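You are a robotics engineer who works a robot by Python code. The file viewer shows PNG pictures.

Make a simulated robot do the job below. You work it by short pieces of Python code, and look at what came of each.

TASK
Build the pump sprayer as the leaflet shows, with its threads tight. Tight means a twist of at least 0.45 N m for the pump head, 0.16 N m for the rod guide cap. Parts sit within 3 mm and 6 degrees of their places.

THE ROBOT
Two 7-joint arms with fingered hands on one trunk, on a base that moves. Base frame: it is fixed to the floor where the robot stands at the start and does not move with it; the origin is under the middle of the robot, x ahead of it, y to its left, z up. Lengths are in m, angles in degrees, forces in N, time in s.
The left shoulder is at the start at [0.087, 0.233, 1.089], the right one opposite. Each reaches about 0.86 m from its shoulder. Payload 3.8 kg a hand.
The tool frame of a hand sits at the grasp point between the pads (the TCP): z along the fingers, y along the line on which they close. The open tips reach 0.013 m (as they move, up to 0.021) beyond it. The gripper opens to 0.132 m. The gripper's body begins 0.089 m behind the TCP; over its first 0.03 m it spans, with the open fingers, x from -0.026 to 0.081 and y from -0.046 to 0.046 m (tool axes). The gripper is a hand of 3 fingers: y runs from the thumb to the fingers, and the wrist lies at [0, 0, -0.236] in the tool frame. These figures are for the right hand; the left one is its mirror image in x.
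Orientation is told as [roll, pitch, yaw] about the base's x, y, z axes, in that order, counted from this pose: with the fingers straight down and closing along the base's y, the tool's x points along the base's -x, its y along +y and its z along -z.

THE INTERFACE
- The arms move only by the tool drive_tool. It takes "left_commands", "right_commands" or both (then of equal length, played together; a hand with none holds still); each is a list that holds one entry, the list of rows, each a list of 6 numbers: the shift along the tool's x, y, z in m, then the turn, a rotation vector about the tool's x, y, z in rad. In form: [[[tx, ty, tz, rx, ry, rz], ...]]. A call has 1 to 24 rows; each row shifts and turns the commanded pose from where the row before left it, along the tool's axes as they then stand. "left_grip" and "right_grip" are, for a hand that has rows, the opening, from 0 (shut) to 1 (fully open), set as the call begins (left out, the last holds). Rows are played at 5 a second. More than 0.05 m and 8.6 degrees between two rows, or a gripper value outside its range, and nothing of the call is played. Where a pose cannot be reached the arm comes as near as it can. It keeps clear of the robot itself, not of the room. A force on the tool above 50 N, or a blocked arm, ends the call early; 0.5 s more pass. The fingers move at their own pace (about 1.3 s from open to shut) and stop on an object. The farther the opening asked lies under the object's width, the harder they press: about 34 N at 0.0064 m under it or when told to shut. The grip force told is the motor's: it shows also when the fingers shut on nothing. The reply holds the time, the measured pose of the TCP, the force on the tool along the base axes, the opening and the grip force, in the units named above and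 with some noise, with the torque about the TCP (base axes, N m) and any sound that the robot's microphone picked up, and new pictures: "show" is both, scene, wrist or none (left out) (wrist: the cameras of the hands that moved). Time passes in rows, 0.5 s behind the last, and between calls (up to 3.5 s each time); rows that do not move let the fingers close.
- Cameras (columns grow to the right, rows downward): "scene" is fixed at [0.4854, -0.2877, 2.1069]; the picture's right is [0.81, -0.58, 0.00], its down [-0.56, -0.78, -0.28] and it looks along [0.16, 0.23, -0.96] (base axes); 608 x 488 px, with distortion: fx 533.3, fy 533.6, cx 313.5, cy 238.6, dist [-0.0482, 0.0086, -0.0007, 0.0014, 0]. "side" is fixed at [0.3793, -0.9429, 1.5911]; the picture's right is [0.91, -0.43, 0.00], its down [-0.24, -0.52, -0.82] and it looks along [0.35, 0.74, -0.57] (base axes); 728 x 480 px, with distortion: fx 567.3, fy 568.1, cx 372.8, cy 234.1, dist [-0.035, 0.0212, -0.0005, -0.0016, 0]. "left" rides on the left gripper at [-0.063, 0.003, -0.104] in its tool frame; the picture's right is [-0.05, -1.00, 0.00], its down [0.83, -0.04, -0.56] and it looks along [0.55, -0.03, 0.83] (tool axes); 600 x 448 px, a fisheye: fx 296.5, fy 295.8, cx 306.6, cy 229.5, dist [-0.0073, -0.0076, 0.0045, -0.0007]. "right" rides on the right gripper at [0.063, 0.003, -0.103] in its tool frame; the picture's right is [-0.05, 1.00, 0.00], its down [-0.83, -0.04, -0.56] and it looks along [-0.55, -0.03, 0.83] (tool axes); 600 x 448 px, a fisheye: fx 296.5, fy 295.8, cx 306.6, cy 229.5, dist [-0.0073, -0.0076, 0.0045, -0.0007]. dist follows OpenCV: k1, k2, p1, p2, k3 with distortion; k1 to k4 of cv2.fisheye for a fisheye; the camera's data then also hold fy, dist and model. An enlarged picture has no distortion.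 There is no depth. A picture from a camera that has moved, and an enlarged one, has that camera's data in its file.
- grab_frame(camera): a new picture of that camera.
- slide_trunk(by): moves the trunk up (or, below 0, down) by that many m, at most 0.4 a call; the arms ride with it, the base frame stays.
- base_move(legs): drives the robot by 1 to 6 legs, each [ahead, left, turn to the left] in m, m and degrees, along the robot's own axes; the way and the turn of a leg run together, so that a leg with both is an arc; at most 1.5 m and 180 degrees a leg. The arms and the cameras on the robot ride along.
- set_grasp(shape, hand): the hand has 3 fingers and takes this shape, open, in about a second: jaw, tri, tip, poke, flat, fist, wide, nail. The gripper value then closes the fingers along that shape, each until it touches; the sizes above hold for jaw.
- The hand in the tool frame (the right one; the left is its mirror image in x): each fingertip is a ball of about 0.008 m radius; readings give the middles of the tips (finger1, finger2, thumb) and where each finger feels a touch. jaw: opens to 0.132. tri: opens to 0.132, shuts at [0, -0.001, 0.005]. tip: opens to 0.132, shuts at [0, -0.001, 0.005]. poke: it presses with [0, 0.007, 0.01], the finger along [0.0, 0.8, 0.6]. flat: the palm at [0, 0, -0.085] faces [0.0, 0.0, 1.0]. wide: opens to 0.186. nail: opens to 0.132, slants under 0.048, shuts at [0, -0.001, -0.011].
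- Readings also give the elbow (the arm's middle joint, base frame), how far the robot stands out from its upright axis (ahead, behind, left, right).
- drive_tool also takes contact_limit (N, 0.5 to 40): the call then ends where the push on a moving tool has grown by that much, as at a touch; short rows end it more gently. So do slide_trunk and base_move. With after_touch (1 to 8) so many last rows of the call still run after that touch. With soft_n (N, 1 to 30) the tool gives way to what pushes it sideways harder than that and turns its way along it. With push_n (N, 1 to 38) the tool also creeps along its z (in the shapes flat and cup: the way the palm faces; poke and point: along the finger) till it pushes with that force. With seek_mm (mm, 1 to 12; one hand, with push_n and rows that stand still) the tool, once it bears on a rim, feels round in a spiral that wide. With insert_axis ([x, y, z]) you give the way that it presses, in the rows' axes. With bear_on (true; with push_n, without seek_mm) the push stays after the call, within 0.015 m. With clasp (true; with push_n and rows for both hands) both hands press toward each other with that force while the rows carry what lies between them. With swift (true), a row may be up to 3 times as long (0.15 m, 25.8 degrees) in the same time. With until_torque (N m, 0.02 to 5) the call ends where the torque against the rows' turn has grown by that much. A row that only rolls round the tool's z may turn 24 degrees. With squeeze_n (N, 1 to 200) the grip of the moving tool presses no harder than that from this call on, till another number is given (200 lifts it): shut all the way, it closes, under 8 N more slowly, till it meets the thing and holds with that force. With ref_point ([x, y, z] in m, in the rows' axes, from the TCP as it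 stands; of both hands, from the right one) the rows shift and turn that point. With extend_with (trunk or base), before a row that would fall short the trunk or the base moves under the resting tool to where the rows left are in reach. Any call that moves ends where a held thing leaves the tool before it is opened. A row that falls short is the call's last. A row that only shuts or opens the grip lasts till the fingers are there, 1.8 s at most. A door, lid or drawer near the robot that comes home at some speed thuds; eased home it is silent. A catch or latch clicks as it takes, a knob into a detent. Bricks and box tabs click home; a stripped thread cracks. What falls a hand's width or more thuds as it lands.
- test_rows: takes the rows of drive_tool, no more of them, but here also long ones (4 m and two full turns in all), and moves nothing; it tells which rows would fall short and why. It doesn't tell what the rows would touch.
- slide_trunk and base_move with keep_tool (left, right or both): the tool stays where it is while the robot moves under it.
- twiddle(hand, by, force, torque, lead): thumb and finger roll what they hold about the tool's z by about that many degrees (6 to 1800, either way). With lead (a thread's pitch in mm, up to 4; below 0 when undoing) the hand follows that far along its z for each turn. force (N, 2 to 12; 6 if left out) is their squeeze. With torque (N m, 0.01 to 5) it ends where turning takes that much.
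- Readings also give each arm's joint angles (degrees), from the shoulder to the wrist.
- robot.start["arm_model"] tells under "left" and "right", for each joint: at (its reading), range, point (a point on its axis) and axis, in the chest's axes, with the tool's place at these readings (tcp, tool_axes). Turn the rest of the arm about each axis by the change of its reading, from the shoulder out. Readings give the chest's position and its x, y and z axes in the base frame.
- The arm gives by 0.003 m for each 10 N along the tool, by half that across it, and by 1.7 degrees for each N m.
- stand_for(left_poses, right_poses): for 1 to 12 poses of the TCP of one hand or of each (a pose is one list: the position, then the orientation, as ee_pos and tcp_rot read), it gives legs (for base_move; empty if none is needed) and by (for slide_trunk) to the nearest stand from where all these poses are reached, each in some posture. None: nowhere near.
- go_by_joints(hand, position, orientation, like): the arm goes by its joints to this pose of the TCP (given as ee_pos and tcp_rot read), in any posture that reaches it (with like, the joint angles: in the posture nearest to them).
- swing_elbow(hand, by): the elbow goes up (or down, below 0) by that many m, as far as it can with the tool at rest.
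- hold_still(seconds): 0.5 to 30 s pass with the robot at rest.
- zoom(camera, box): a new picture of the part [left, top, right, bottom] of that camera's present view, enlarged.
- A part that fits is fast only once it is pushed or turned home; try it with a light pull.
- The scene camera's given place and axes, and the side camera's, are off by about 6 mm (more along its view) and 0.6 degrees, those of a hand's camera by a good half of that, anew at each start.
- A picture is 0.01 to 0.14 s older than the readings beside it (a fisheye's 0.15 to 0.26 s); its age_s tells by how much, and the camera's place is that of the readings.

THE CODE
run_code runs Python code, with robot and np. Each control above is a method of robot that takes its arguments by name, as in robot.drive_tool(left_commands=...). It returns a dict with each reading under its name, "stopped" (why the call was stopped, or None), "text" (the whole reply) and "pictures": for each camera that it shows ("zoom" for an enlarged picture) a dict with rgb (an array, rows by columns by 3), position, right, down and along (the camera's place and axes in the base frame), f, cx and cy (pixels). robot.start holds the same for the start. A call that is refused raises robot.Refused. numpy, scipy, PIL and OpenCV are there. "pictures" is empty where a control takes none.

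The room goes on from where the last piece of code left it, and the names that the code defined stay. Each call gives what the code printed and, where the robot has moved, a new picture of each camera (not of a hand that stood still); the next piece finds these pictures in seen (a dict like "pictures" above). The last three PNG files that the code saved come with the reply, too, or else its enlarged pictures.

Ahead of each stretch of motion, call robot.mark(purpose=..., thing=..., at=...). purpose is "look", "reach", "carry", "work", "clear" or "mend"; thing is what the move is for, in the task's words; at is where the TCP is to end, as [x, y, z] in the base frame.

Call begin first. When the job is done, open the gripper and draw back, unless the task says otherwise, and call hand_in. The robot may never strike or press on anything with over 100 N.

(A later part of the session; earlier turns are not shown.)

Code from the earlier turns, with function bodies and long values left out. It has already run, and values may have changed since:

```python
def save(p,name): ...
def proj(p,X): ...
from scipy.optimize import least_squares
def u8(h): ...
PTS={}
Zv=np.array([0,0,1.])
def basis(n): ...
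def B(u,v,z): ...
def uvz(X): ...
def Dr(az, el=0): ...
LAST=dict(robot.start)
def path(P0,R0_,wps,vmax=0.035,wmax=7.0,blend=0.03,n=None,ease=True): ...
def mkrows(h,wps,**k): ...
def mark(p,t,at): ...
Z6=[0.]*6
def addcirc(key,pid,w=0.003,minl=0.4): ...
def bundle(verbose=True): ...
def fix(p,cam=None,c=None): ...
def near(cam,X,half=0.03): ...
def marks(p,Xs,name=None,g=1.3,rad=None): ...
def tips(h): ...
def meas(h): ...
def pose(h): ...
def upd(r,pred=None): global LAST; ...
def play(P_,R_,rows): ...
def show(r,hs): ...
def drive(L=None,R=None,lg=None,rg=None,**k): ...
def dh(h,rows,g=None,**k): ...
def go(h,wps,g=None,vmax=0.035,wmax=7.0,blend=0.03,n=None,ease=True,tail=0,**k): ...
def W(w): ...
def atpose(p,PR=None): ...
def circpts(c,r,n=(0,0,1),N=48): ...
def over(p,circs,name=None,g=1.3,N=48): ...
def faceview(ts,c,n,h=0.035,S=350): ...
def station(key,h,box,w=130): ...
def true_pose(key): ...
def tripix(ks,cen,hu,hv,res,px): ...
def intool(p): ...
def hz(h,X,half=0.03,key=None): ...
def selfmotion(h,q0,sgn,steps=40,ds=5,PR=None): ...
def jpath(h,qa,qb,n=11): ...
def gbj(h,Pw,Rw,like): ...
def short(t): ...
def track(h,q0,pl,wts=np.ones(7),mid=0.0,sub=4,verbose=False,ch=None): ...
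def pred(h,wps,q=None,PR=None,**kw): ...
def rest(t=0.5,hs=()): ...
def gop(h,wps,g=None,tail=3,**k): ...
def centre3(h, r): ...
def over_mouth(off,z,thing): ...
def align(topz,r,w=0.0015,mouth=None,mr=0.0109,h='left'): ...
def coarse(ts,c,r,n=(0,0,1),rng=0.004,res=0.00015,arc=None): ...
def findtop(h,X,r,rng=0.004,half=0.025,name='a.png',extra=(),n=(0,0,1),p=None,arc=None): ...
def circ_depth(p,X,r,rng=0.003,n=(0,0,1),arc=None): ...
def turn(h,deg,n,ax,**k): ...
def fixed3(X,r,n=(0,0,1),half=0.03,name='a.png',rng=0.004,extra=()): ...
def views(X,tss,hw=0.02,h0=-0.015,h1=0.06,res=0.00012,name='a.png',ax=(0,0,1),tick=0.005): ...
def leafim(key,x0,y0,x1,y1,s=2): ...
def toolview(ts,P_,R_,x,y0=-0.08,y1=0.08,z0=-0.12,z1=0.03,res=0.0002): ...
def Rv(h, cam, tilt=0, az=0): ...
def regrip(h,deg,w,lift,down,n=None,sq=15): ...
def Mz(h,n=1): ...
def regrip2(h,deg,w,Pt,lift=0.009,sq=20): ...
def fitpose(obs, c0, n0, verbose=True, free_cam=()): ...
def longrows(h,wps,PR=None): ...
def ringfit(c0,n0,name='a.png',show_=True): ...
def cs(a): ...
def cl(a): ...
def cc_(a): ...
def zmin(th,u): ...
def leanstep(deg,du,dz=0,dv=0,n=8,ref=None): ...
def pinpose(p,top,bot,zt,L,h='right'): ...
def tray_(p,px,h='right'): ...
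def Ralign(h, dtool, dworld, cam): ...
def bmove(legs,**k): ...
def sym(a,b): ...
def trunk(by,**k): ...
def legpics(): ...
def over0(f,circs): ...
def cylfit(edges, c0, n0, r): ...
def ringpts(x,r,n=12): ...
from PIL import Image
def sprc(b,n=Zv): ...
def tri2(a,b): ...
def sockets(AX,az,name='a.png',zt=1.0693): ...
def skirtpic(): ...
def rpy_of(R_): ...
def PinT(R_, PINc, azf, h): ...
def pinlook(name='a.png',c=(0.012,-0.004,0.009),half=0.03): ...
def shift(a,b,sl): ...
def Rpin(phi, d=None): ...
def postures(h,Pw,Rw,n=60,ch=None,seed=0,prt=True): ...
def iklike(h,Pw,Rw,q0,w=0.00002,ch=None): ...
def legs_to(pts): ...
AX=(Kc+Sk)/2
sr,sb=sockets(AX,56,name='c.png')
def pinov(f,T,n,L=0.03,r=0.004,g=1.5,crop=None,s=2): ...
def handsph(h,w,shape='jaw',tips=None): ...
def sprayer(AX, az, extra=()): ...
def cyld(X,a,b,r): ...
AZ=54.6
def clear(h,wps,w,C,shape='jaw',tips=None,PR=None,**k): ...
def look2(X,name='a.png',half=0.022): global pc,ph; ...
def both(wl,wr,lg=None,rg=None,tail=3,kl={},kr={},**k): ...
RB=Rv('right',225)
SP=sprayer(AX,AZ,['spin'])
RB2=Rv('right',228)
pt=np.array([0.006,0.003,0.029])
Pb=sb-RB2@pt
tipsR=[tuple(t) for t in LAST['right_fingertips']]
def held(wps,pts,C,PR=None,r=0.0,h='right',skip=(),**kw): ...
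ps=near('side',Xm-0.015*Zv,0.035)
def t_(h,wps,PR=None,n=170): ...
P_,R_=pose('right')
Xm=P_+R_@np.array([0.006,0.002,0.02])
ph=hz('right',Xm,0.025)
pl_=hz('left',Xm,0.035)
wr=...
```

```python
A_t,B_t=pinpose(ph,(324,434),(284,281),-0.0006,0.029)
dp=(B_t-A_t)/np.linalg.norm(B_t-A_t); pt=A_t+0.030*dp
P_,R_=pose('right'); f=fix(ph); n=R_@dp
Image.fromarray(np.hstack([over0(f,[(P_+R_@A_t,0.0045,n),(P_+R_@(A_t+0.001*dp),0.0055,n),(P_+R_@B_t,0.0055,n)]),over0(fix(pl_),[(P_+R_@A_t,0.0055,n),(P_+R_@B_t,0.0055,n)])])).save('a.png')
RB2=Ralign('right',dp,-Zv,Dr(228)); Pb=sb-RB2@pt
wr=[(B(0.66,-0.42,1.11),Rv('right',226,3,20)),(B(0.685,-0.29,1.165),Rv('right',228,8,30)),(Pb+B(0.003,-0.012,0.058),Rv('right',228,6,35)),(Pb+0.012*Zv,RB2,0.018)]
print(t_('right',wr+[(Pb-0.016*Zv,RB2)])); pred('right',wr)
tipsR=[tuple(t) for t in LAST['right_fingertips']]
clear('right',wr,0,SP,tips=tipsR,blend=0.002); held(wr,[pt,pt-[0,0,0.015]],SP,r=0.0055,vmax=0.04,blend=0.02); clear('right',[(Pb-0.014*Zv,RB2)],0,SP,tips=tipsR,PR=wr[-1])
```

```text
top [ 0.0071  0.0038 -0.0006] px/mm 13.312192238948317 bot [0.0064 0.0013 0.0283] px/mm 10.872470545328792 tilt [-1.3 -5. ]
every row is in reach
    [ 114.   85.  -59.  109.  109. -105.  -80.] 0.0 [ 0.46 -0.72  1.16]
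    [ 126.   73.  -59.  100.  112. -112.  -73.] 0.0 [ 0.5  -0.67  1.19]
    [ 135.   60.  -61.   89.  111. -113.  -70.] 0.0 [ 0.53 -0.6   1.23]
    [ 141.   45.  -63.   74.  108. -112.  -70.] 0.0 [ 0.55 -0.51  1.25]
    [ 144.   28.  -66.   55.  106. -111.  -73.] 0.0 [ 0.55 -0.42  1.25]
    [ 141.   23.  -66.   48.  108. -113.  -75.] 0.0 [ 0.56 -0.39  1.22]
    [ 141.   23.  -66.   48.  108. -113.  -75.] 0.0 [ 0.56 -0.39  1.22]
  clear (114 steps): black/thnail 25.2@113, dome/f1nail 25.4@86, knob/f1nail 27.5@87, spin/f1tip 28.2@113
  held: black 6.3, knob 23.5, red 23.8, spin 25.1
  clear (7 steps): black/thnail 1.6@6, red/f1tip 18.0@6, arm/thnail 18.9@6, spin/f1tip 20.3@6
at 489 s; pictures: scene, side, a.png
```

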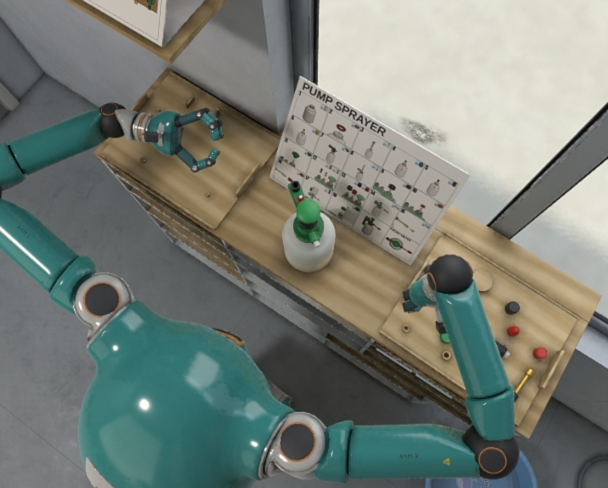

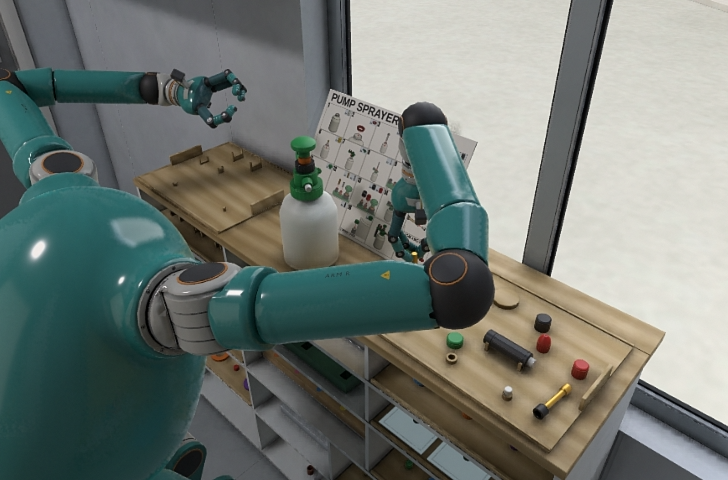

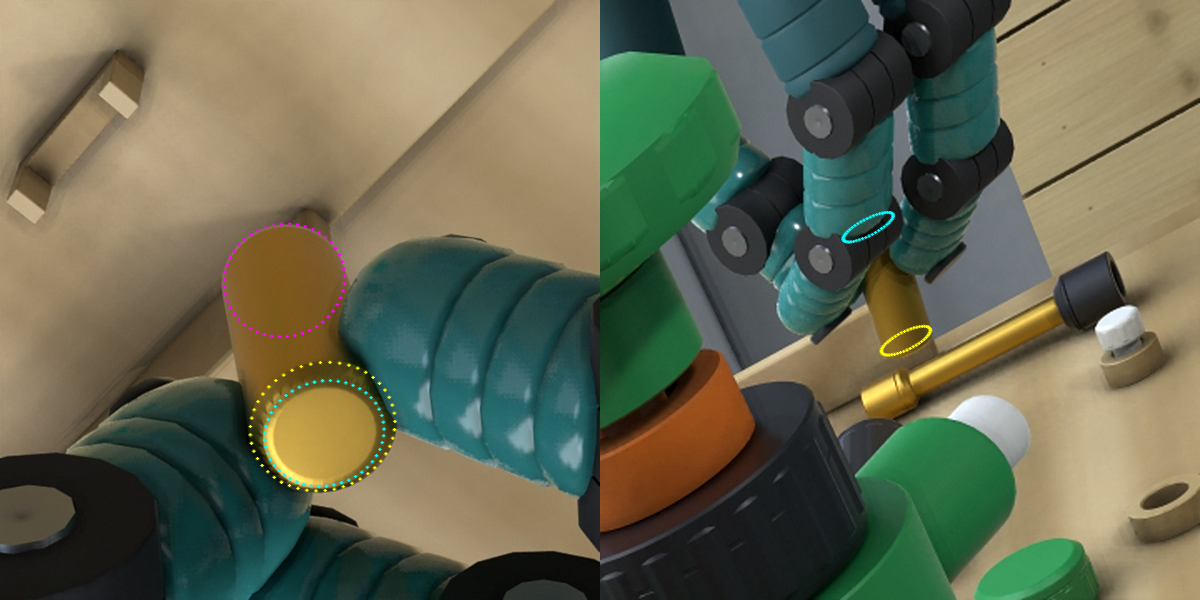

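```python
gop('right',wr,vmax=0.04,blend=0.02,tail=3)
def look3(X,r,circs_t,name='a.png',half=0.028):
    global ph,pl_
    P_,R_=pose('right'); ph=hz('right',X+0.008*Zv,half); pl_=hz('left',X+0.01*Zv,half)
    cc=[(X,r,Zv)]
    for c,rr,d in circs_t:
        b=P_+R_@c; cc+=[(b,rr,R_@d)]
    b=P_+R_@circs_t[0][0]; n=R_@circs_t[0][2]; cc.append((b+n*(X[2]-b[2])/n[2],circs_t[0][1],Zv))
    Image.fromarray(np.hstack([over(ph,cc,N=32),over(pl_,cc,N=32)])).save(name)
look3(sb,0.0097,[(B_t,0.0055,dp)])
```

```text
right t 493.2 uvz [ 0.6959 -0.1601  1.1101] rot [5.1, 1.5, 69.0] F [ 0.8 -0.5  0.2] M [-0.03  0.01 -0.01] w 0.0001 g 14.1 q [144.4, 24.4, -75.2, 48.3, 116.0, -109.1, -76.3]
  | left_mean force: [0.17, -0.15, -0.02]
  | right_mean force: [0.09, 0.14, -0.05]
  | right_touch: [[0.0102, 0.0071, 0.0048], -, [0.002, -0.0021, 0.0046]]
  | stops so far: 1
at 493 s; pictures: scene, right, side, a.png
```

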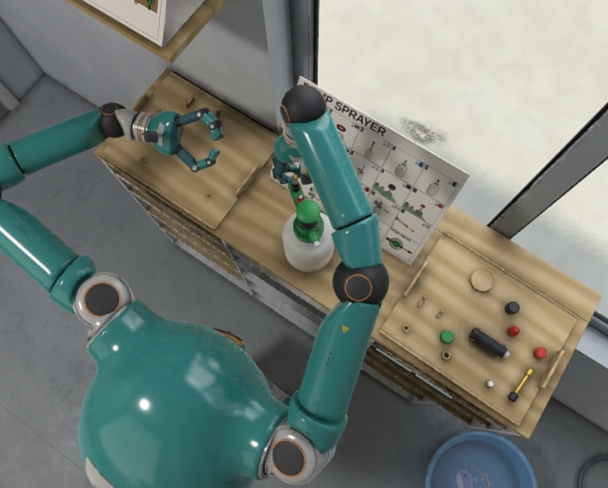

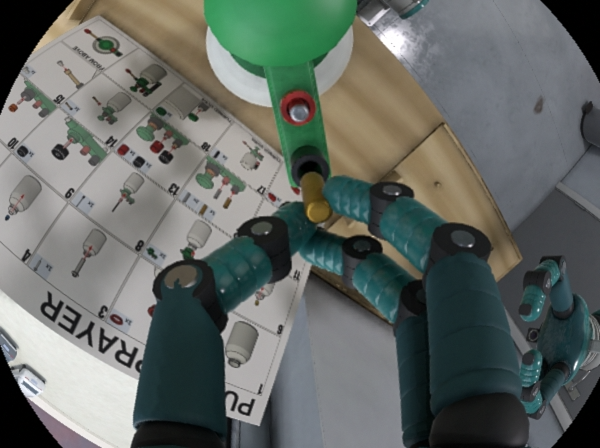

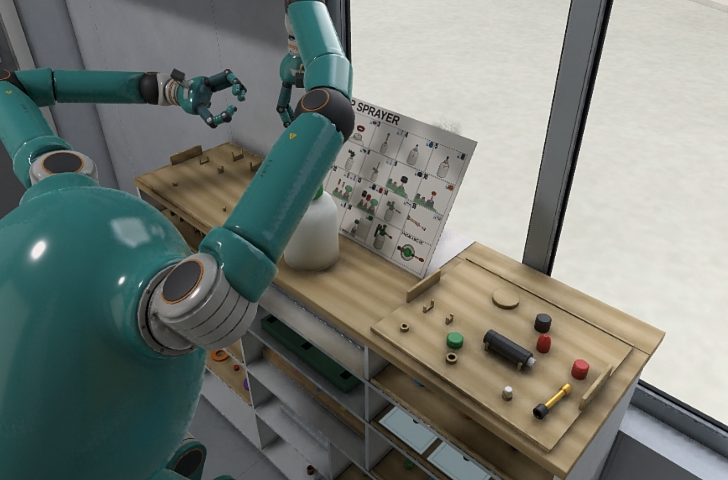

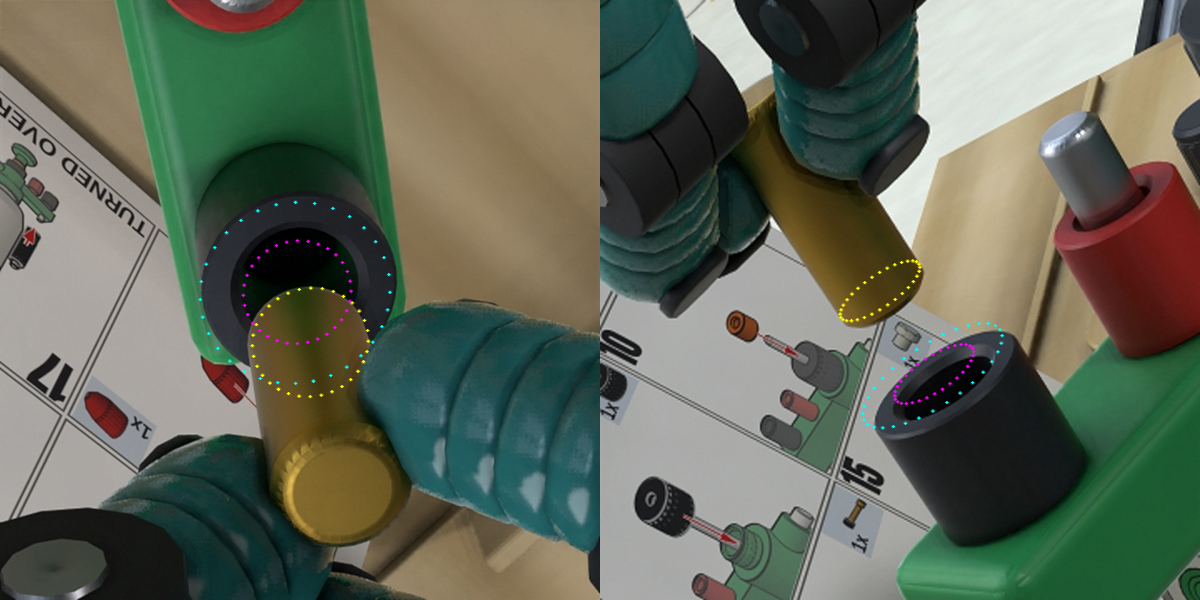

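```python
P_,R_=pose('right'); dxy=(sb-(P_+R_@pt)); dxy[2]=0; dxy=dxy+0.0004*Dr(228)
go('right',[(P_+dxy-0.006*Zv,RB2,0.004),(P_+dxy-0.026*Zv,RB2)],vmax=0.0025,blend=0,ease=False,contact_limit=2.5)
rest(0.5,['right'])
look3(sb,0.0097,[(B_t,0.0055,dp)])
```

```text
right t 495.7 uvz [ 0.6958 -0.1603  1.084 ] rot [5.1, 1.5, 69.0] F [-1.   0.7 -0.4] M [ 0.02  0.02 -0.03] w 0.0001 g 14.2 q [141.5, 26.1, -74.9, 54.0, 115.0, -106.2, -73.8]
  | right_touch: [[0.0106, 0.0072, 0.0053], -, [0.0025, -0.0021, 0.0043]]
  | stops so far: 1
right t 496.2 uvz [ 0.6958 -0.1603  1.0839] rot [5.1, 1.5, 69.0] F [ 0.4 -0.3 -0.8] M [ 0.02  0.03 -0.02] w 0.0001 g 13.3 q [141.5, 26.1, -74.9, 54.0, 115.0, -106.1, -73.8]
  | left_mean force: [-0.29, -0.12, -0.16]
  | right_mean force: [-0.29, 0.13, -0.58]
  | right_touch: [[0.0101, 0.0066, 0.005], -, [0.0026, -0.002, 0.004]]
  | stops so far: 1
at 496 s; pictures: scene, right, side, a.png
```

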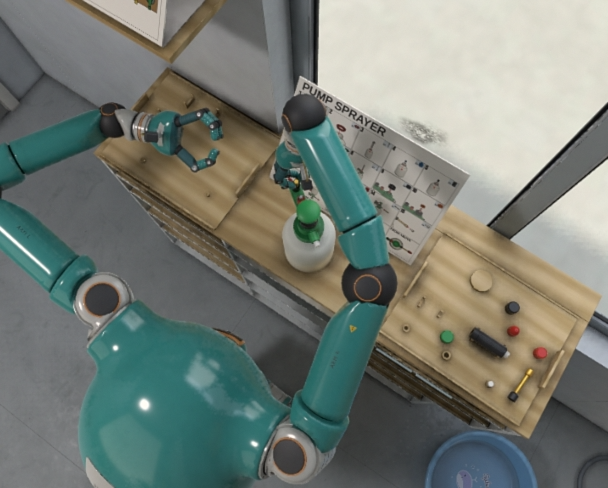

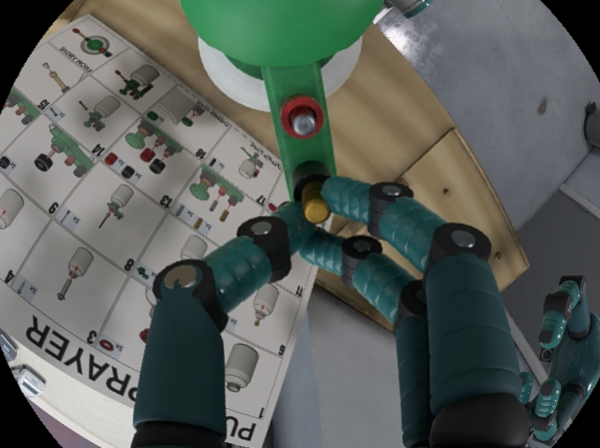

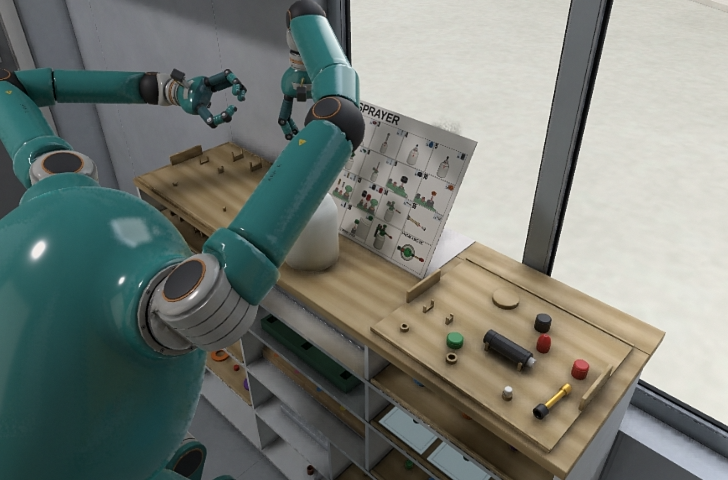

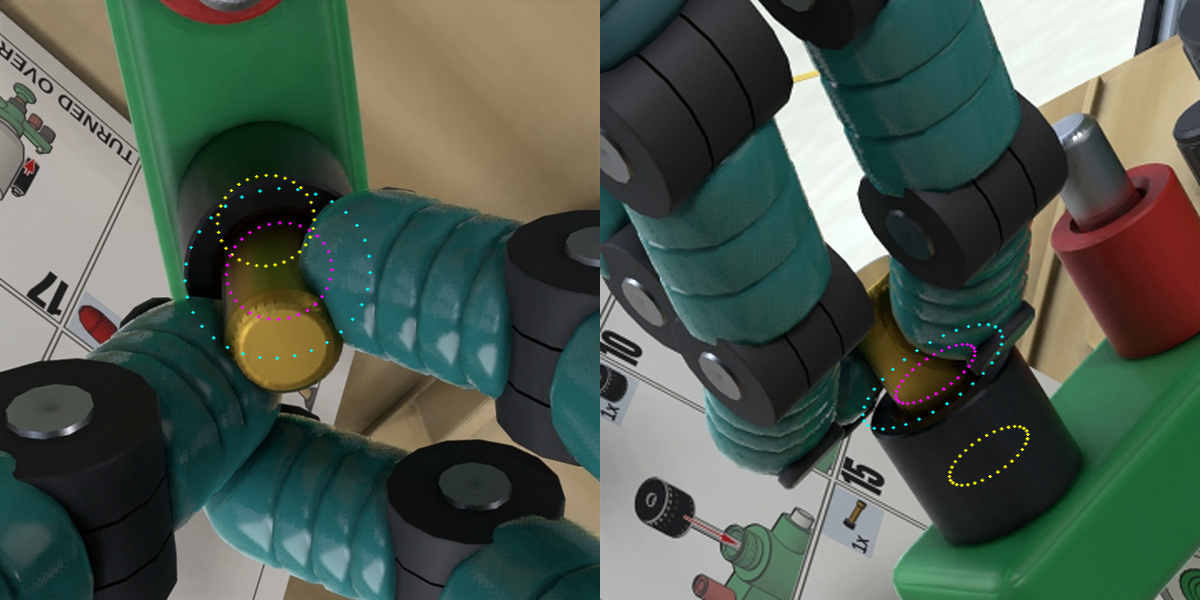

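```python
P_,R_=pose('right'); SP=sprayer(AX,AZ,['spin','bpin'])
RC=Rv('right',235); BC=PTS['pblk'].copy()
mark('clear','brass pin',P_+0.05*Zv)
dh('right',[Z6]*3,W(0.024))
pl_=hz('left',sb+0.01*Zv-0.015*Dr(AZ),0.035); save(pl_,'b.png')
wr=[(P_+0.025*Zv,R_,0.012),(P_+B(0.002,-0.012,0.06),Rv('right',228,7,35),0.025),(B(0.70,-0.29,1.16),Rv('right',230,8,30)),(B(0.73,-0.46,1.10),Rv('right',232,4,20)),(BC+0.05*Zv-RC@np.array([0,0,0.]),RC)]
print(t_('right',wr)); clear('right',wr[:1],0.024,SP); clear('right',wr[1:],0.045,SP,PR=wr[0]); print(len(mkrows('right',wr,vmax=0.045,blend=0.02)))
```

```text
right t 497.8 uvz [ 0.6958 -0.1603  1.0839] rot [5.1, 1.5, 69.0] F [ 0.2 -0.2 -0.7] M [ 0.03 -0.    0.02] w 0.0242 g 0.1 q [141.5, 26.1, -74.9, 54.0, 115.0, -106.2, -73.8]
  | left_mean force: [-0.11, -0.2, -0.02]
  | right_mean force: [-0.06, 0.07, 0.19]
  | stops so far: 1
every row is in reach
  clear (7 steps): bpin/f1tip 4.1@0, black/f1tip 9.0@0, red/f1tip 23.1@0, spin/f1tip 23.7@0
  clear (164 steps): dome/f1nail 16.7@24, knob/f1nail 19.5@22, bpin/f1tip 26.3@0, stem/f1nail 32.5@24
19
at 498 s; pictures: scene, right, side, b.png
```

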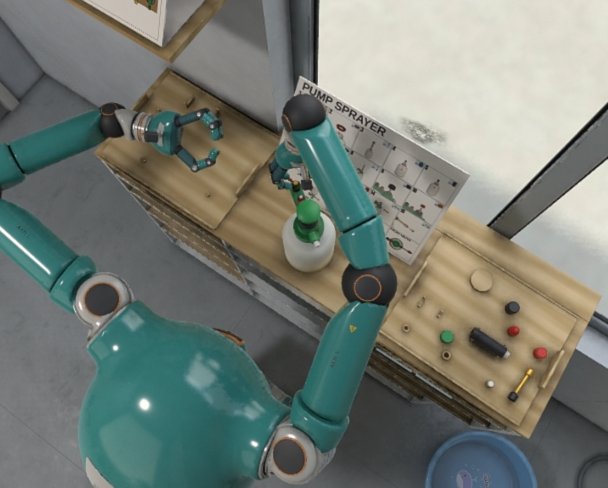

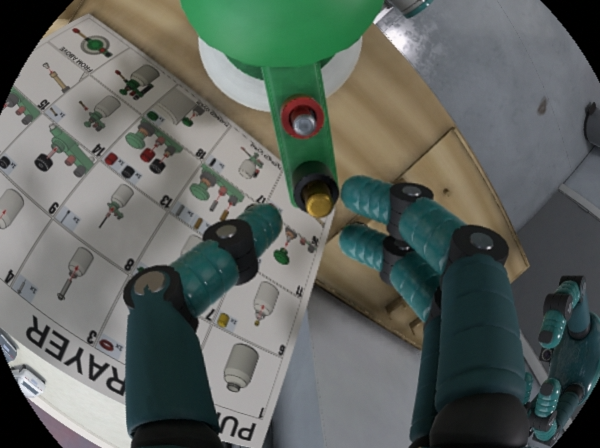

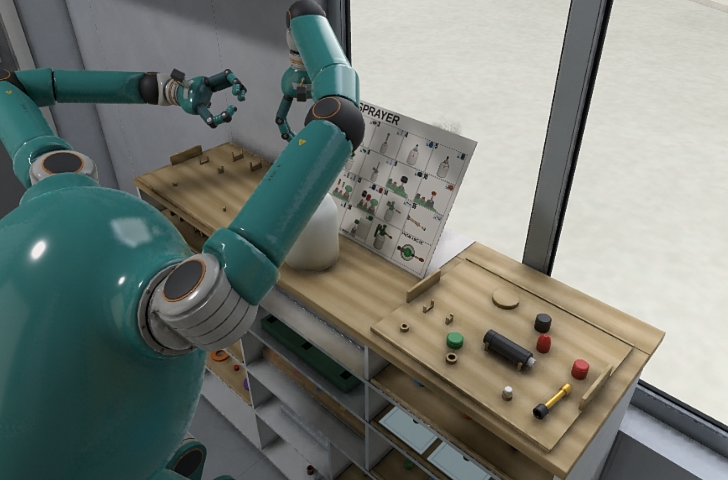

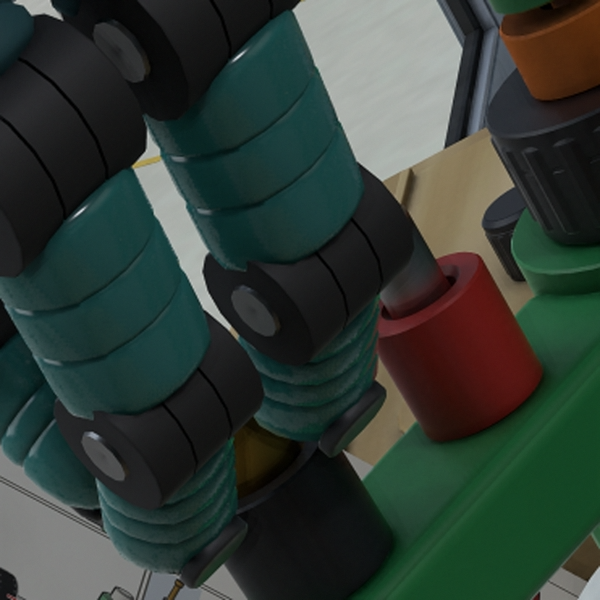

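```python
wr=[(P_+0.025*Zv,R_,0.012),(P_+B(0.008,-0.008,0.072),Rv('right',228,10,35),0.022),(B(0.715,-0.29,1.172),Rv('right',230,10,25)),(B(0.735,-0.46,1.10),Rv('right',232,5,20)),(BC+0.045*Zv,RC)]
print(t_('right',wr)); m=clear('right',wr[1:],0.045,SP,PR=wr[0])
mark('reach','black cap',BC-0.004*Zv)
if m>0.022: gop('right',wr,g=W(0.044),vmax=0.045,blend=0.02,tail=3)
BC=findtop('right',BC,[0.0125],rng=0.004,half=0.03,extra=[(-0.024,0.014)])
pl_=hz('left',sb+0.005*Zv-0.017*Dr(AZ),0.035); save(pl_,'b.png')
```

```text
every row is in reach
  clear (169 steps): bpin/f1tip 26.4@0, dome/f1nail 31.7@28, knob/f1nail 32.9@27, black/f1tip 36.3@0
right t 502.5 uvz [ 0.7917 -0.7097  0.914 ] rot [-0.1, -0.5, 76.0] F [0.7 0.1 0.5] M [ 0.04  0.01 -0.01] w 0.0441 g 0.0 q [112.3, 78.4, -83.3, 56.9, 102.2, -90.8, -141.1]
  | left_mean force: [-0.11, 0.08, 0.04]
  | right_mean force: [0.01, -0.32, -0.52]
  | stops so far: 1
fit [ 0.7899 -0.7104  0.8709] r 12.37 inl 0.61 shift [0.  0.1 0. ] tool [0.0019 0.0012 0.0431]
at 503 s; pictures: scene, right, side, a.png, b.png
```

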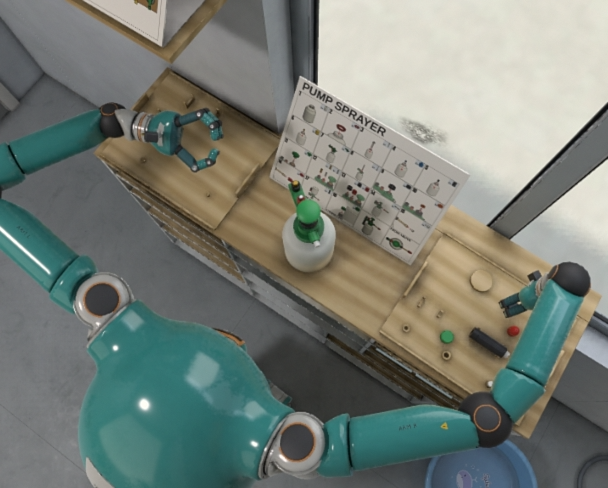

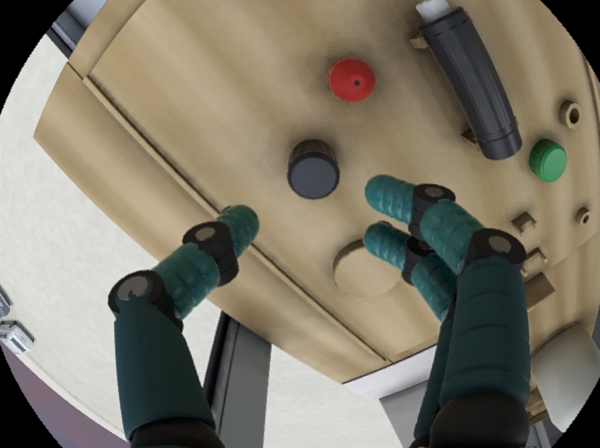

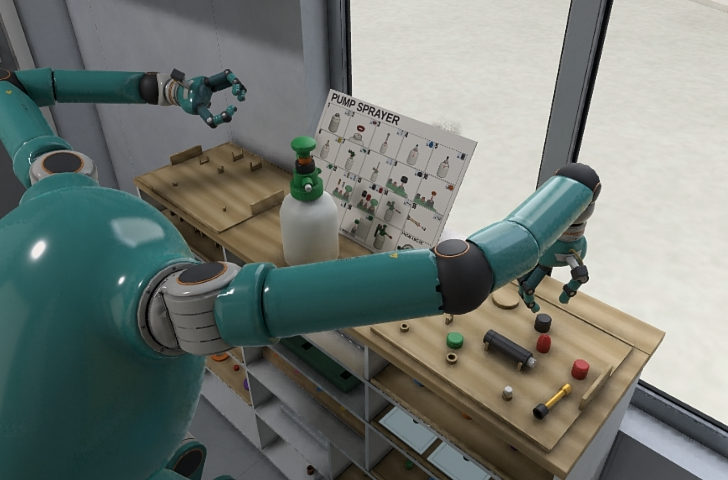

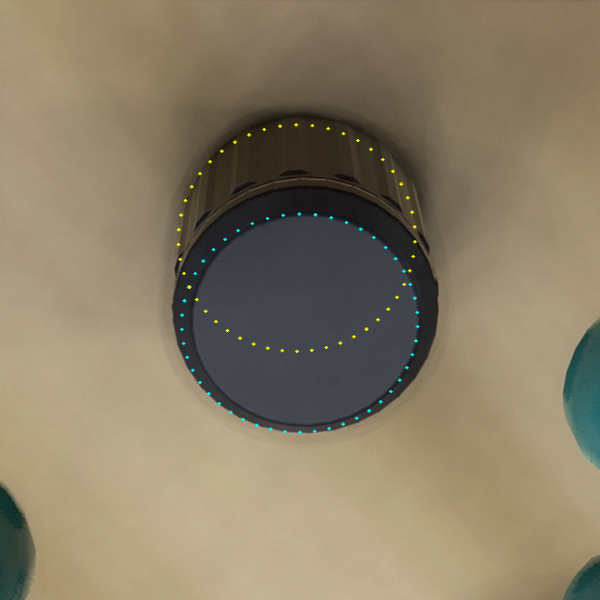

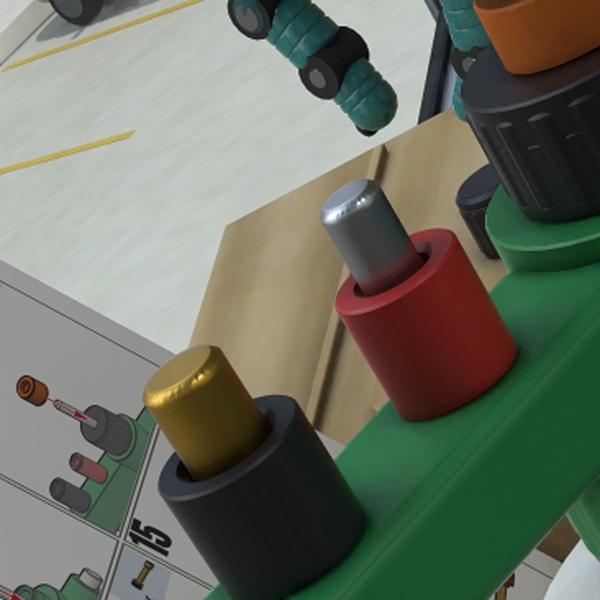

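```python
P_,R_=pose('right'); BC=BC+0.0006*R_[:,1]
Pg=BC-RC@np.array([0,0.0014,-0.004])
go('right',[(Pg+0.015*Zv,RC),(Pg,RC,0.008)],vmax=0.014,blend=0,tail=0)
dh('right',[Z6]*4,0,squeeze_n=20); print(LAST['right_fingertips'],centre3('right',0.0145))
P_,R_=pose('right'); BC2=findtop('right',BC,[0.0125],rng=0.003,half=0.03,extra=[(-0.002,0.0146),(-0.024,0.0146)])
```

```text
right t 504.2 uvz [ 0.7906 -0.711   0.867 ] rot [-0.1, 0.0, 76.1] F [ 0.1 -0.7  0. ] M [-0.02 -0.02 -0.04] w 0.0441 g 0.0 q [106.8, 77.8, -82.8, 58.4, 102.0, -85.8, -140.5]
  | stops so far: 1
right t 506.0 uvz [ 0.7906 -0.7111  0.867 ] rot [-0.1, 0.0, 76.1] F [0.2 0.3 0. ] M [-0.01  0.    0.01] w 0.0205 g 20.0 q [106.8, 77.8, -82.8, 58.4, 102.0, -85.8, -140.5]
  | left_mean force: [0.09, 0.02, -0.02]
  | right_mean force: [-0.18, 0.14, 0.08]
  | right_touch: [[0.0085, 0.0155, 0.005], [-0.0086, 0.015, 0.0041], [0.0013, -0.0102, 0.0029]]
  | stops so far: 1
[[0.0121, 0.0189, 0.005], [-0.0123, 0.0186, 0.0052], [-0.0001, -0.0154, 0.0032]] [0.0001 0.004  0.0191]
fit [ 0.7879 -0.7088  0.8709] r 12.77 inl 0.60 shift [-1.5  1.2  0. ] tool [-0.0004  0.0035 -0.0039]
at 506 s; pictures: scene, right, side, a.png
```

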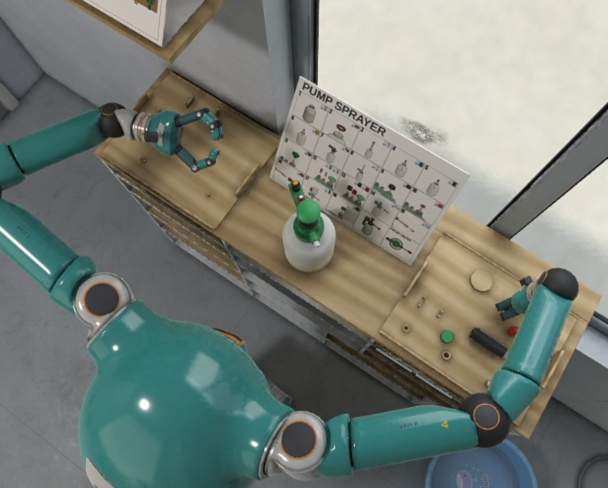

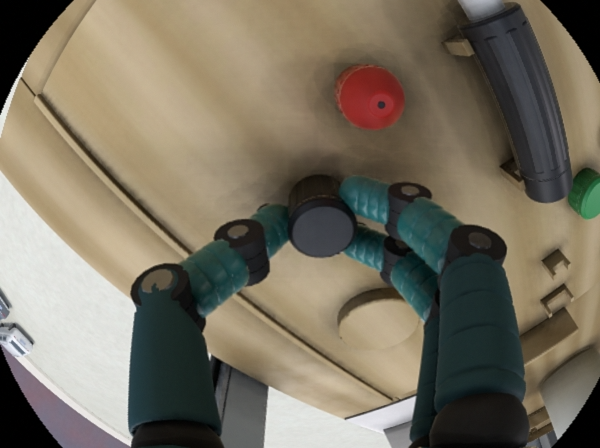

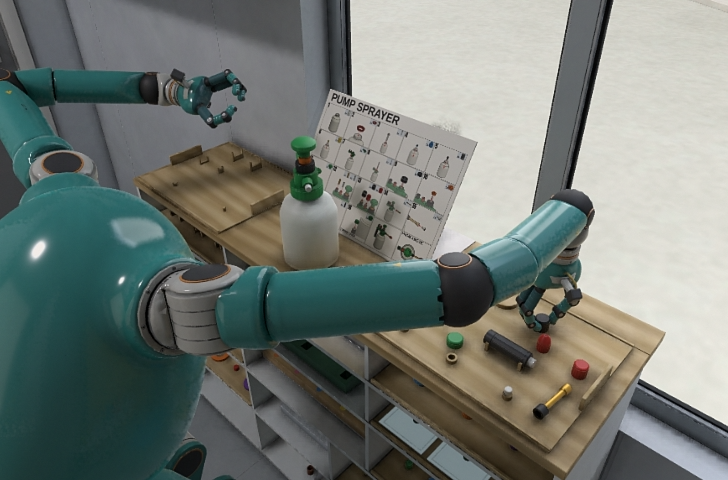

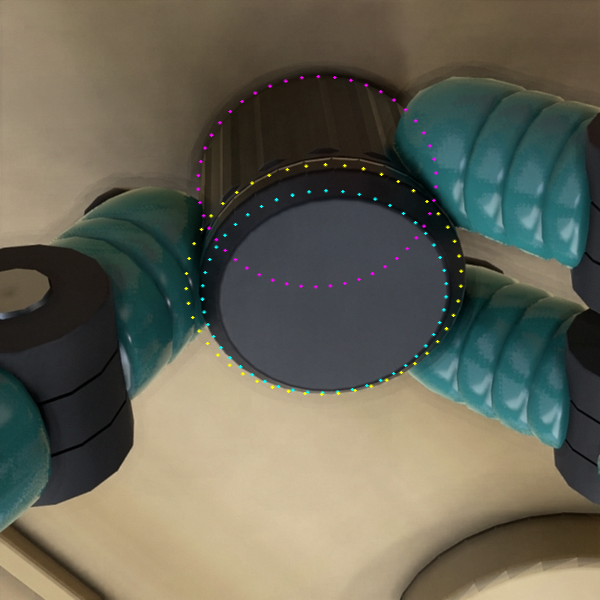

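```python
P_,R_=pose('right'); ct=np.array([0,0.0035,0.021])
Pc=sb-RC@ct
tipsR=[tuple(t) for t in LAST['right_fingertips']]
wr=[(P_+0.03*Zv,RC,0.015),(B(0.765,-0.60,0.99),RC),(B(0.73,-0.45,1.115),Rv('right',235,5,20)),(B(0.712,-0.29,1.172),Rv('right',235,10,25)),(Pc+B(0.006,-0.008,0.07),Rv('right',235,8,35)),(Pc+0.024*Zv,RC,0.018)]
print(t_('right',wr+[(Pc-0.01*Zv,RC)])); m=clear('right',wr,0,SP,tips=tipsR); held(wr,[ct-[0,0,0.008]],SP,r=0.0165,vmax=0.045,blend=0.02)
mark('carry','black cap onto the black socket',Pc-0.008*Zv)
gop('right',wr,vmax=0.045,blend=0.02,tail=3)
ez=np.array([0,0,1.])
look3(sb,0.0097,[(ct,0.0143,ez),(ct-0.025*ez,0.012,ez)],half=0.04)
```

```text
every row is in reach
  clear (179 steps): bench/f2nail 15.1@0, bpin/f1nail 21.2@178, spin/f1tip 26.9@178, black/f2nail 30.7@178
  held: bpin 1.5, black 15.5, spin 19.4, red 25.1
right t 510.7 uvz [ 0.6924 -0.1637  1.1137] rot [0.1, 0.1, 76.0] F [ 0.5 -0.1 -0.9] M [ 0.01 -0.01  0.01] w 0.0205 g 20.0 q [145.2, 26.2, -75.1, 54.6, 113.2, -107.9, -80.0]
  | left_mean force: [-0.03, 0.04, 0.02]
  | right_mean force: [0.32, -0.07, -0.4]
  | right_touch: [[0.008, 0.0139, 0.0053], [-0.0089, 0.0142, 0.0044], [0.0, -0.0104, 0.0037]]
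  | stops so far: 1
at 511 s; pictures: scene, right, side, a.png
```

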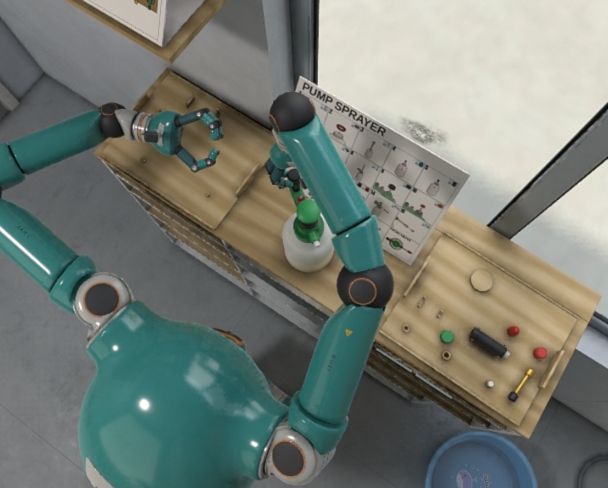

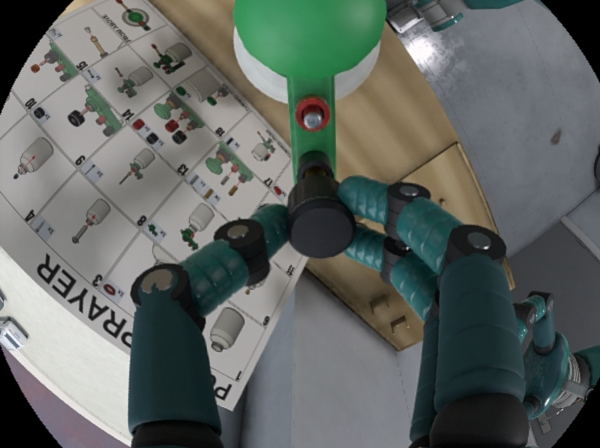

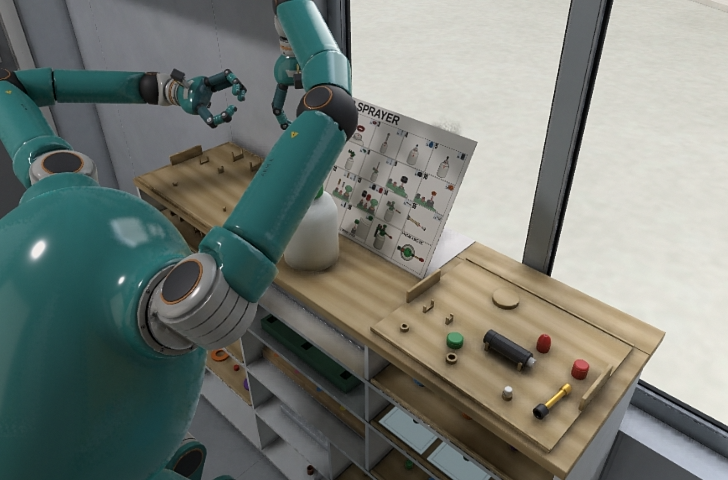

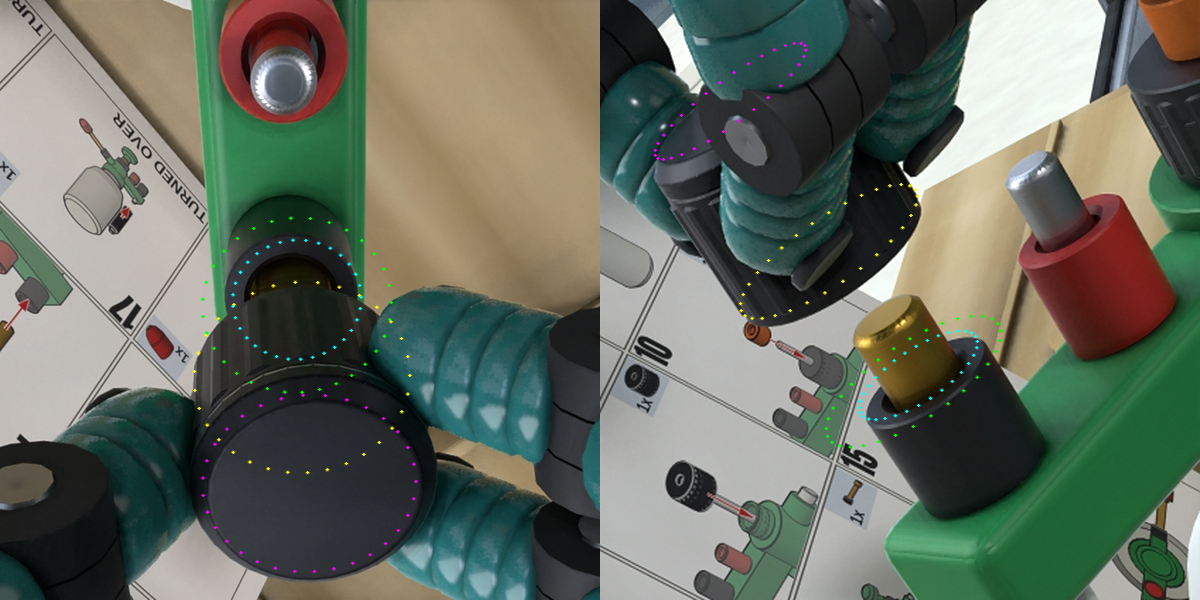

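```python
P_,R_=pose('right')
ph=hz('right',P_+R_@np.array([0,0.003,0.018]),0.028); pl_=hz('left',sb+0.015*Zv,0.03)
gam=lambda im,g=0.55: (255*(im/255.)**g).astype(np.uint8)
Image.fromarray(np.hstack([gam(ph['rgb']),gam(pl_['rgb'])])).resize((1800,900),Image.BICUBIC).save('a.png')
```

```text
at 511 s; pictures: a.png
```

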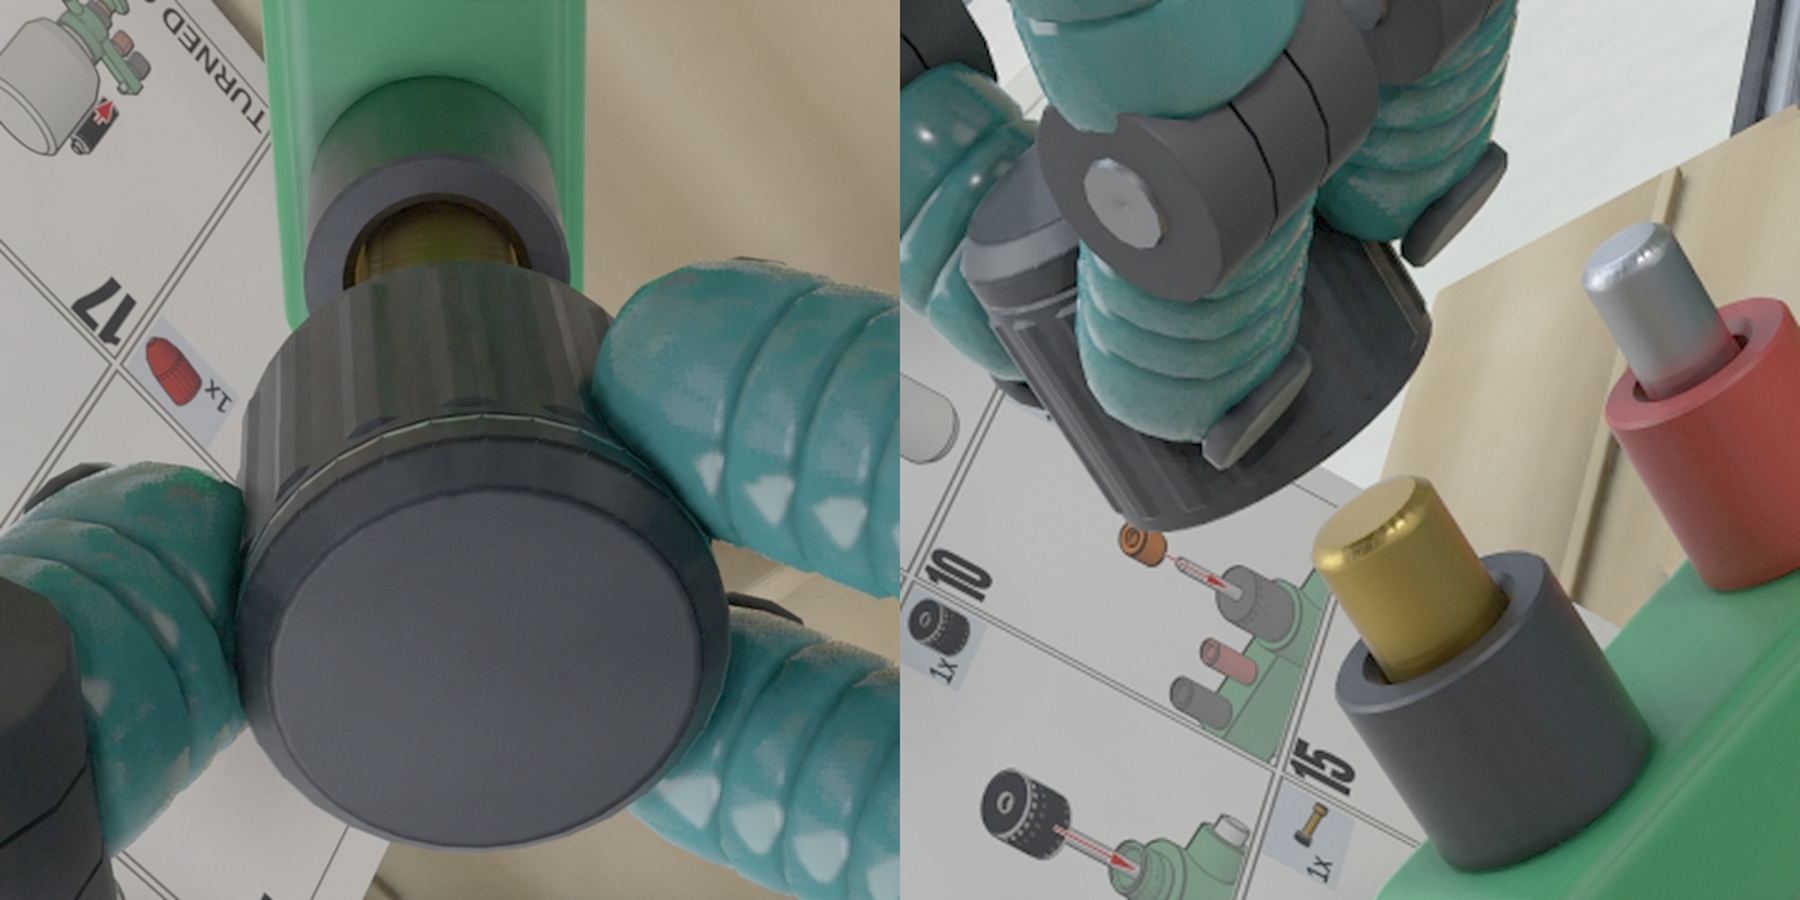

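```python
def px(pts,s=1.5,x0=0): return [((a-x0+0.5)/s-0.5,(b+0.5)/s-0.5) for a,b in pts]
def fit2(sock,part,cs,ns,c0,n0,free='left',fixn=True):
    # sock, part: lists of (pic, r, dz, pts); the free camera gets a common offset
    e1,e2,n0=basis(n0); F={id(o[0]):fix(o[0]) for o in sock+part}; ns=np.array(ns,float)
    def un(x):
        n=n0+x[6]*e1*0.02+x[7]*e2*0.02; return cs+x[:3]*1e-3,c0+x[3:6]*1e-3,n/np.linalg.norm(n),x[8:11]*1e-3
    def res(x):
        s_,c,n,off=un(x); out=[]
        for obs,cc,nn,dr in((sock,s_,ns,0),(part,c,n,x[11]*1e-3)):
            for p,r_,dz,pts in obs:
                f=F[id(p)]; q=proj(f,circpts(cc+dz*nn+(off if p['cam']==free else 0),r_+dr,nn,N=1440)); sc=np.linalg.norm(cc-f['position'])/f['f']*1e3
                out+=[np.min(np.linalg.norm(q-a,axis=1))*sc for a in pts]
        return np.r_[out,x[8:11]*0.08,x[:3]*0.03,x[11]*0.3]
    s=least_squares(res,np.zeros(12)+1e-3,loss='soft_l1',f_scale=0.2,diff_step=None,jac='3-point',x_scale=1.0)
    s_,c,n,off=un(s.x); print('socket',uvz(s_).round(4),'part',uvz(c).round(4),'n',uvz(n).round(3),'off',uvz(off*1e3).round(1),'dr %.2f rms %.2f'%(s.x[11],np.sqrt(np.mean(s.fun**2))))
    return s_,c,n
sock=[(ph,0.010,-0.0003,px([(437,153),(303,280),(570,270),(340,195),(530,190)])),(pl_,0.010,-0.0003,px([(1336,692),(1360,715),(1420,700),(1490,655),(1540,595),(1546,565),(1510,551),(1355,645)],x0=900))]
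part=[(ph,0.0122,0.025,px([(270,680),(485,487),(699,650),(485,846),(330,550),(640,545),(340,795),(640,785)])),(ph,0.0143,0.0003,px([(440,263),(350,289),(280,350),(520,268),(580,292),(247,410)])),
      (pl_,0.0143,0.0003,px([(1115,505),(1150,528),(1200,523),(1260,500),(1330,455),(1390,400),(1425,350)],x0=900)),(pl_,0.0122,0.025,px([(968,235),(985,247),(1030,234),(985,195),(1035,145)],x0=900))]
s_,c,n=fit2(sock,part,sb,Zv,P_+R_@ct,Zv)
ct=R_.T@(c-P_); dc=-R_.T@n; print('cap bottom in tool',ct.round(4),'dir',dc.round(3))
```

```text
socket [ 0.6888 -0.1641  1.0708] part [ 0.6896 -0.162   1.0942] n [-0.03   0.023  0.999] off [-2.1  5.1 -1.2] dr -0.24 rms 0.18
cap bottom in tool [0.0002 0.0032 0.0195] dir [ 0.001 -0.039  0.999]
at 511 s; pictures: none, as the robot has not moved
```

```python
dc=np.array([0.001,-0.05,1.0]); dc/=np.linalg.norm(dc)
RC2=Ralign('right',dc,-Zv,Dr(235)); S_=s_+B(-0.0002,0.0001,0); Pc=S_-RC2@ct
mark('work','black cap: press it home',Pc-0.008*Zv)
go('right',[(Pc+0.018*Zv,RC2,0.003),(Pc-0.012*Zv,RC2)],vmax=0.0025,blend=0,ease=False,contact_limit=3)
rest(0.5,['right']); print('cap bottom over socket top',((pose('right')[0]+pose('right')[1]@ct-S_)[2]*1e3).round(1))
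look3(S_,0.0097,[(ct,0.0141,dc),(ct-0.025*dc,0.012,dc)],half=0.04)
```

```text
STOPPED: stopped in row 15 (right hand): the force on the tool changed by as much as was asked; the commanded pose now lies on the row's line, as far along as the tool got
right t 514.4 uvz [ 0.6931 -0.1666  1.0809] rot [2.7, 0.0, 76.0] F [-1.   1.1  0.3] M [-0.07 -0.05 -0.01] w 0.0205 g 20.0 q [141.7, 28.7, -75.8, 60.2, 114.4, -104.1, -78.1]
  | right_touch: [[0.0085, 0.0146, 0.0039], [-0.008, 0.0141, 0.0031], [-0.0008, -0.0114, 0.0037]]
  | heard: snap
  | stops so far: 1
  | stopped in row 15 (right hand): the force on the tool changed by as much as was asked; the commanded pose now lies on the row's line, as far along as the tool got
right t 514.9 uvz [ 0.6931 -0.1666  1.0809] rot [2.5, 0.1, 76.0] F [ 0.6  0.7 -0.4] M [-0.02 -0.03  0.01] w 0.0205 g 20.4 q [141.7, 28.7, -75.8, 60.2, 114.4, -104.1, -78.1]
  | left_mean force: [-0.07, -0.19, -0.32]
  | right_mean force: [-0.04, 0.82, -0.68]
  | right_touch: [[0.0081, 0.0142, 0.0041], [-0.0095, 0.0136, 0.0043], [0.0001, -0.011, 0.0037]]
  | stops so far: 1
cap bottom over socket top -9.3
at 515 s; pictures: scene, right, side, a.png
```

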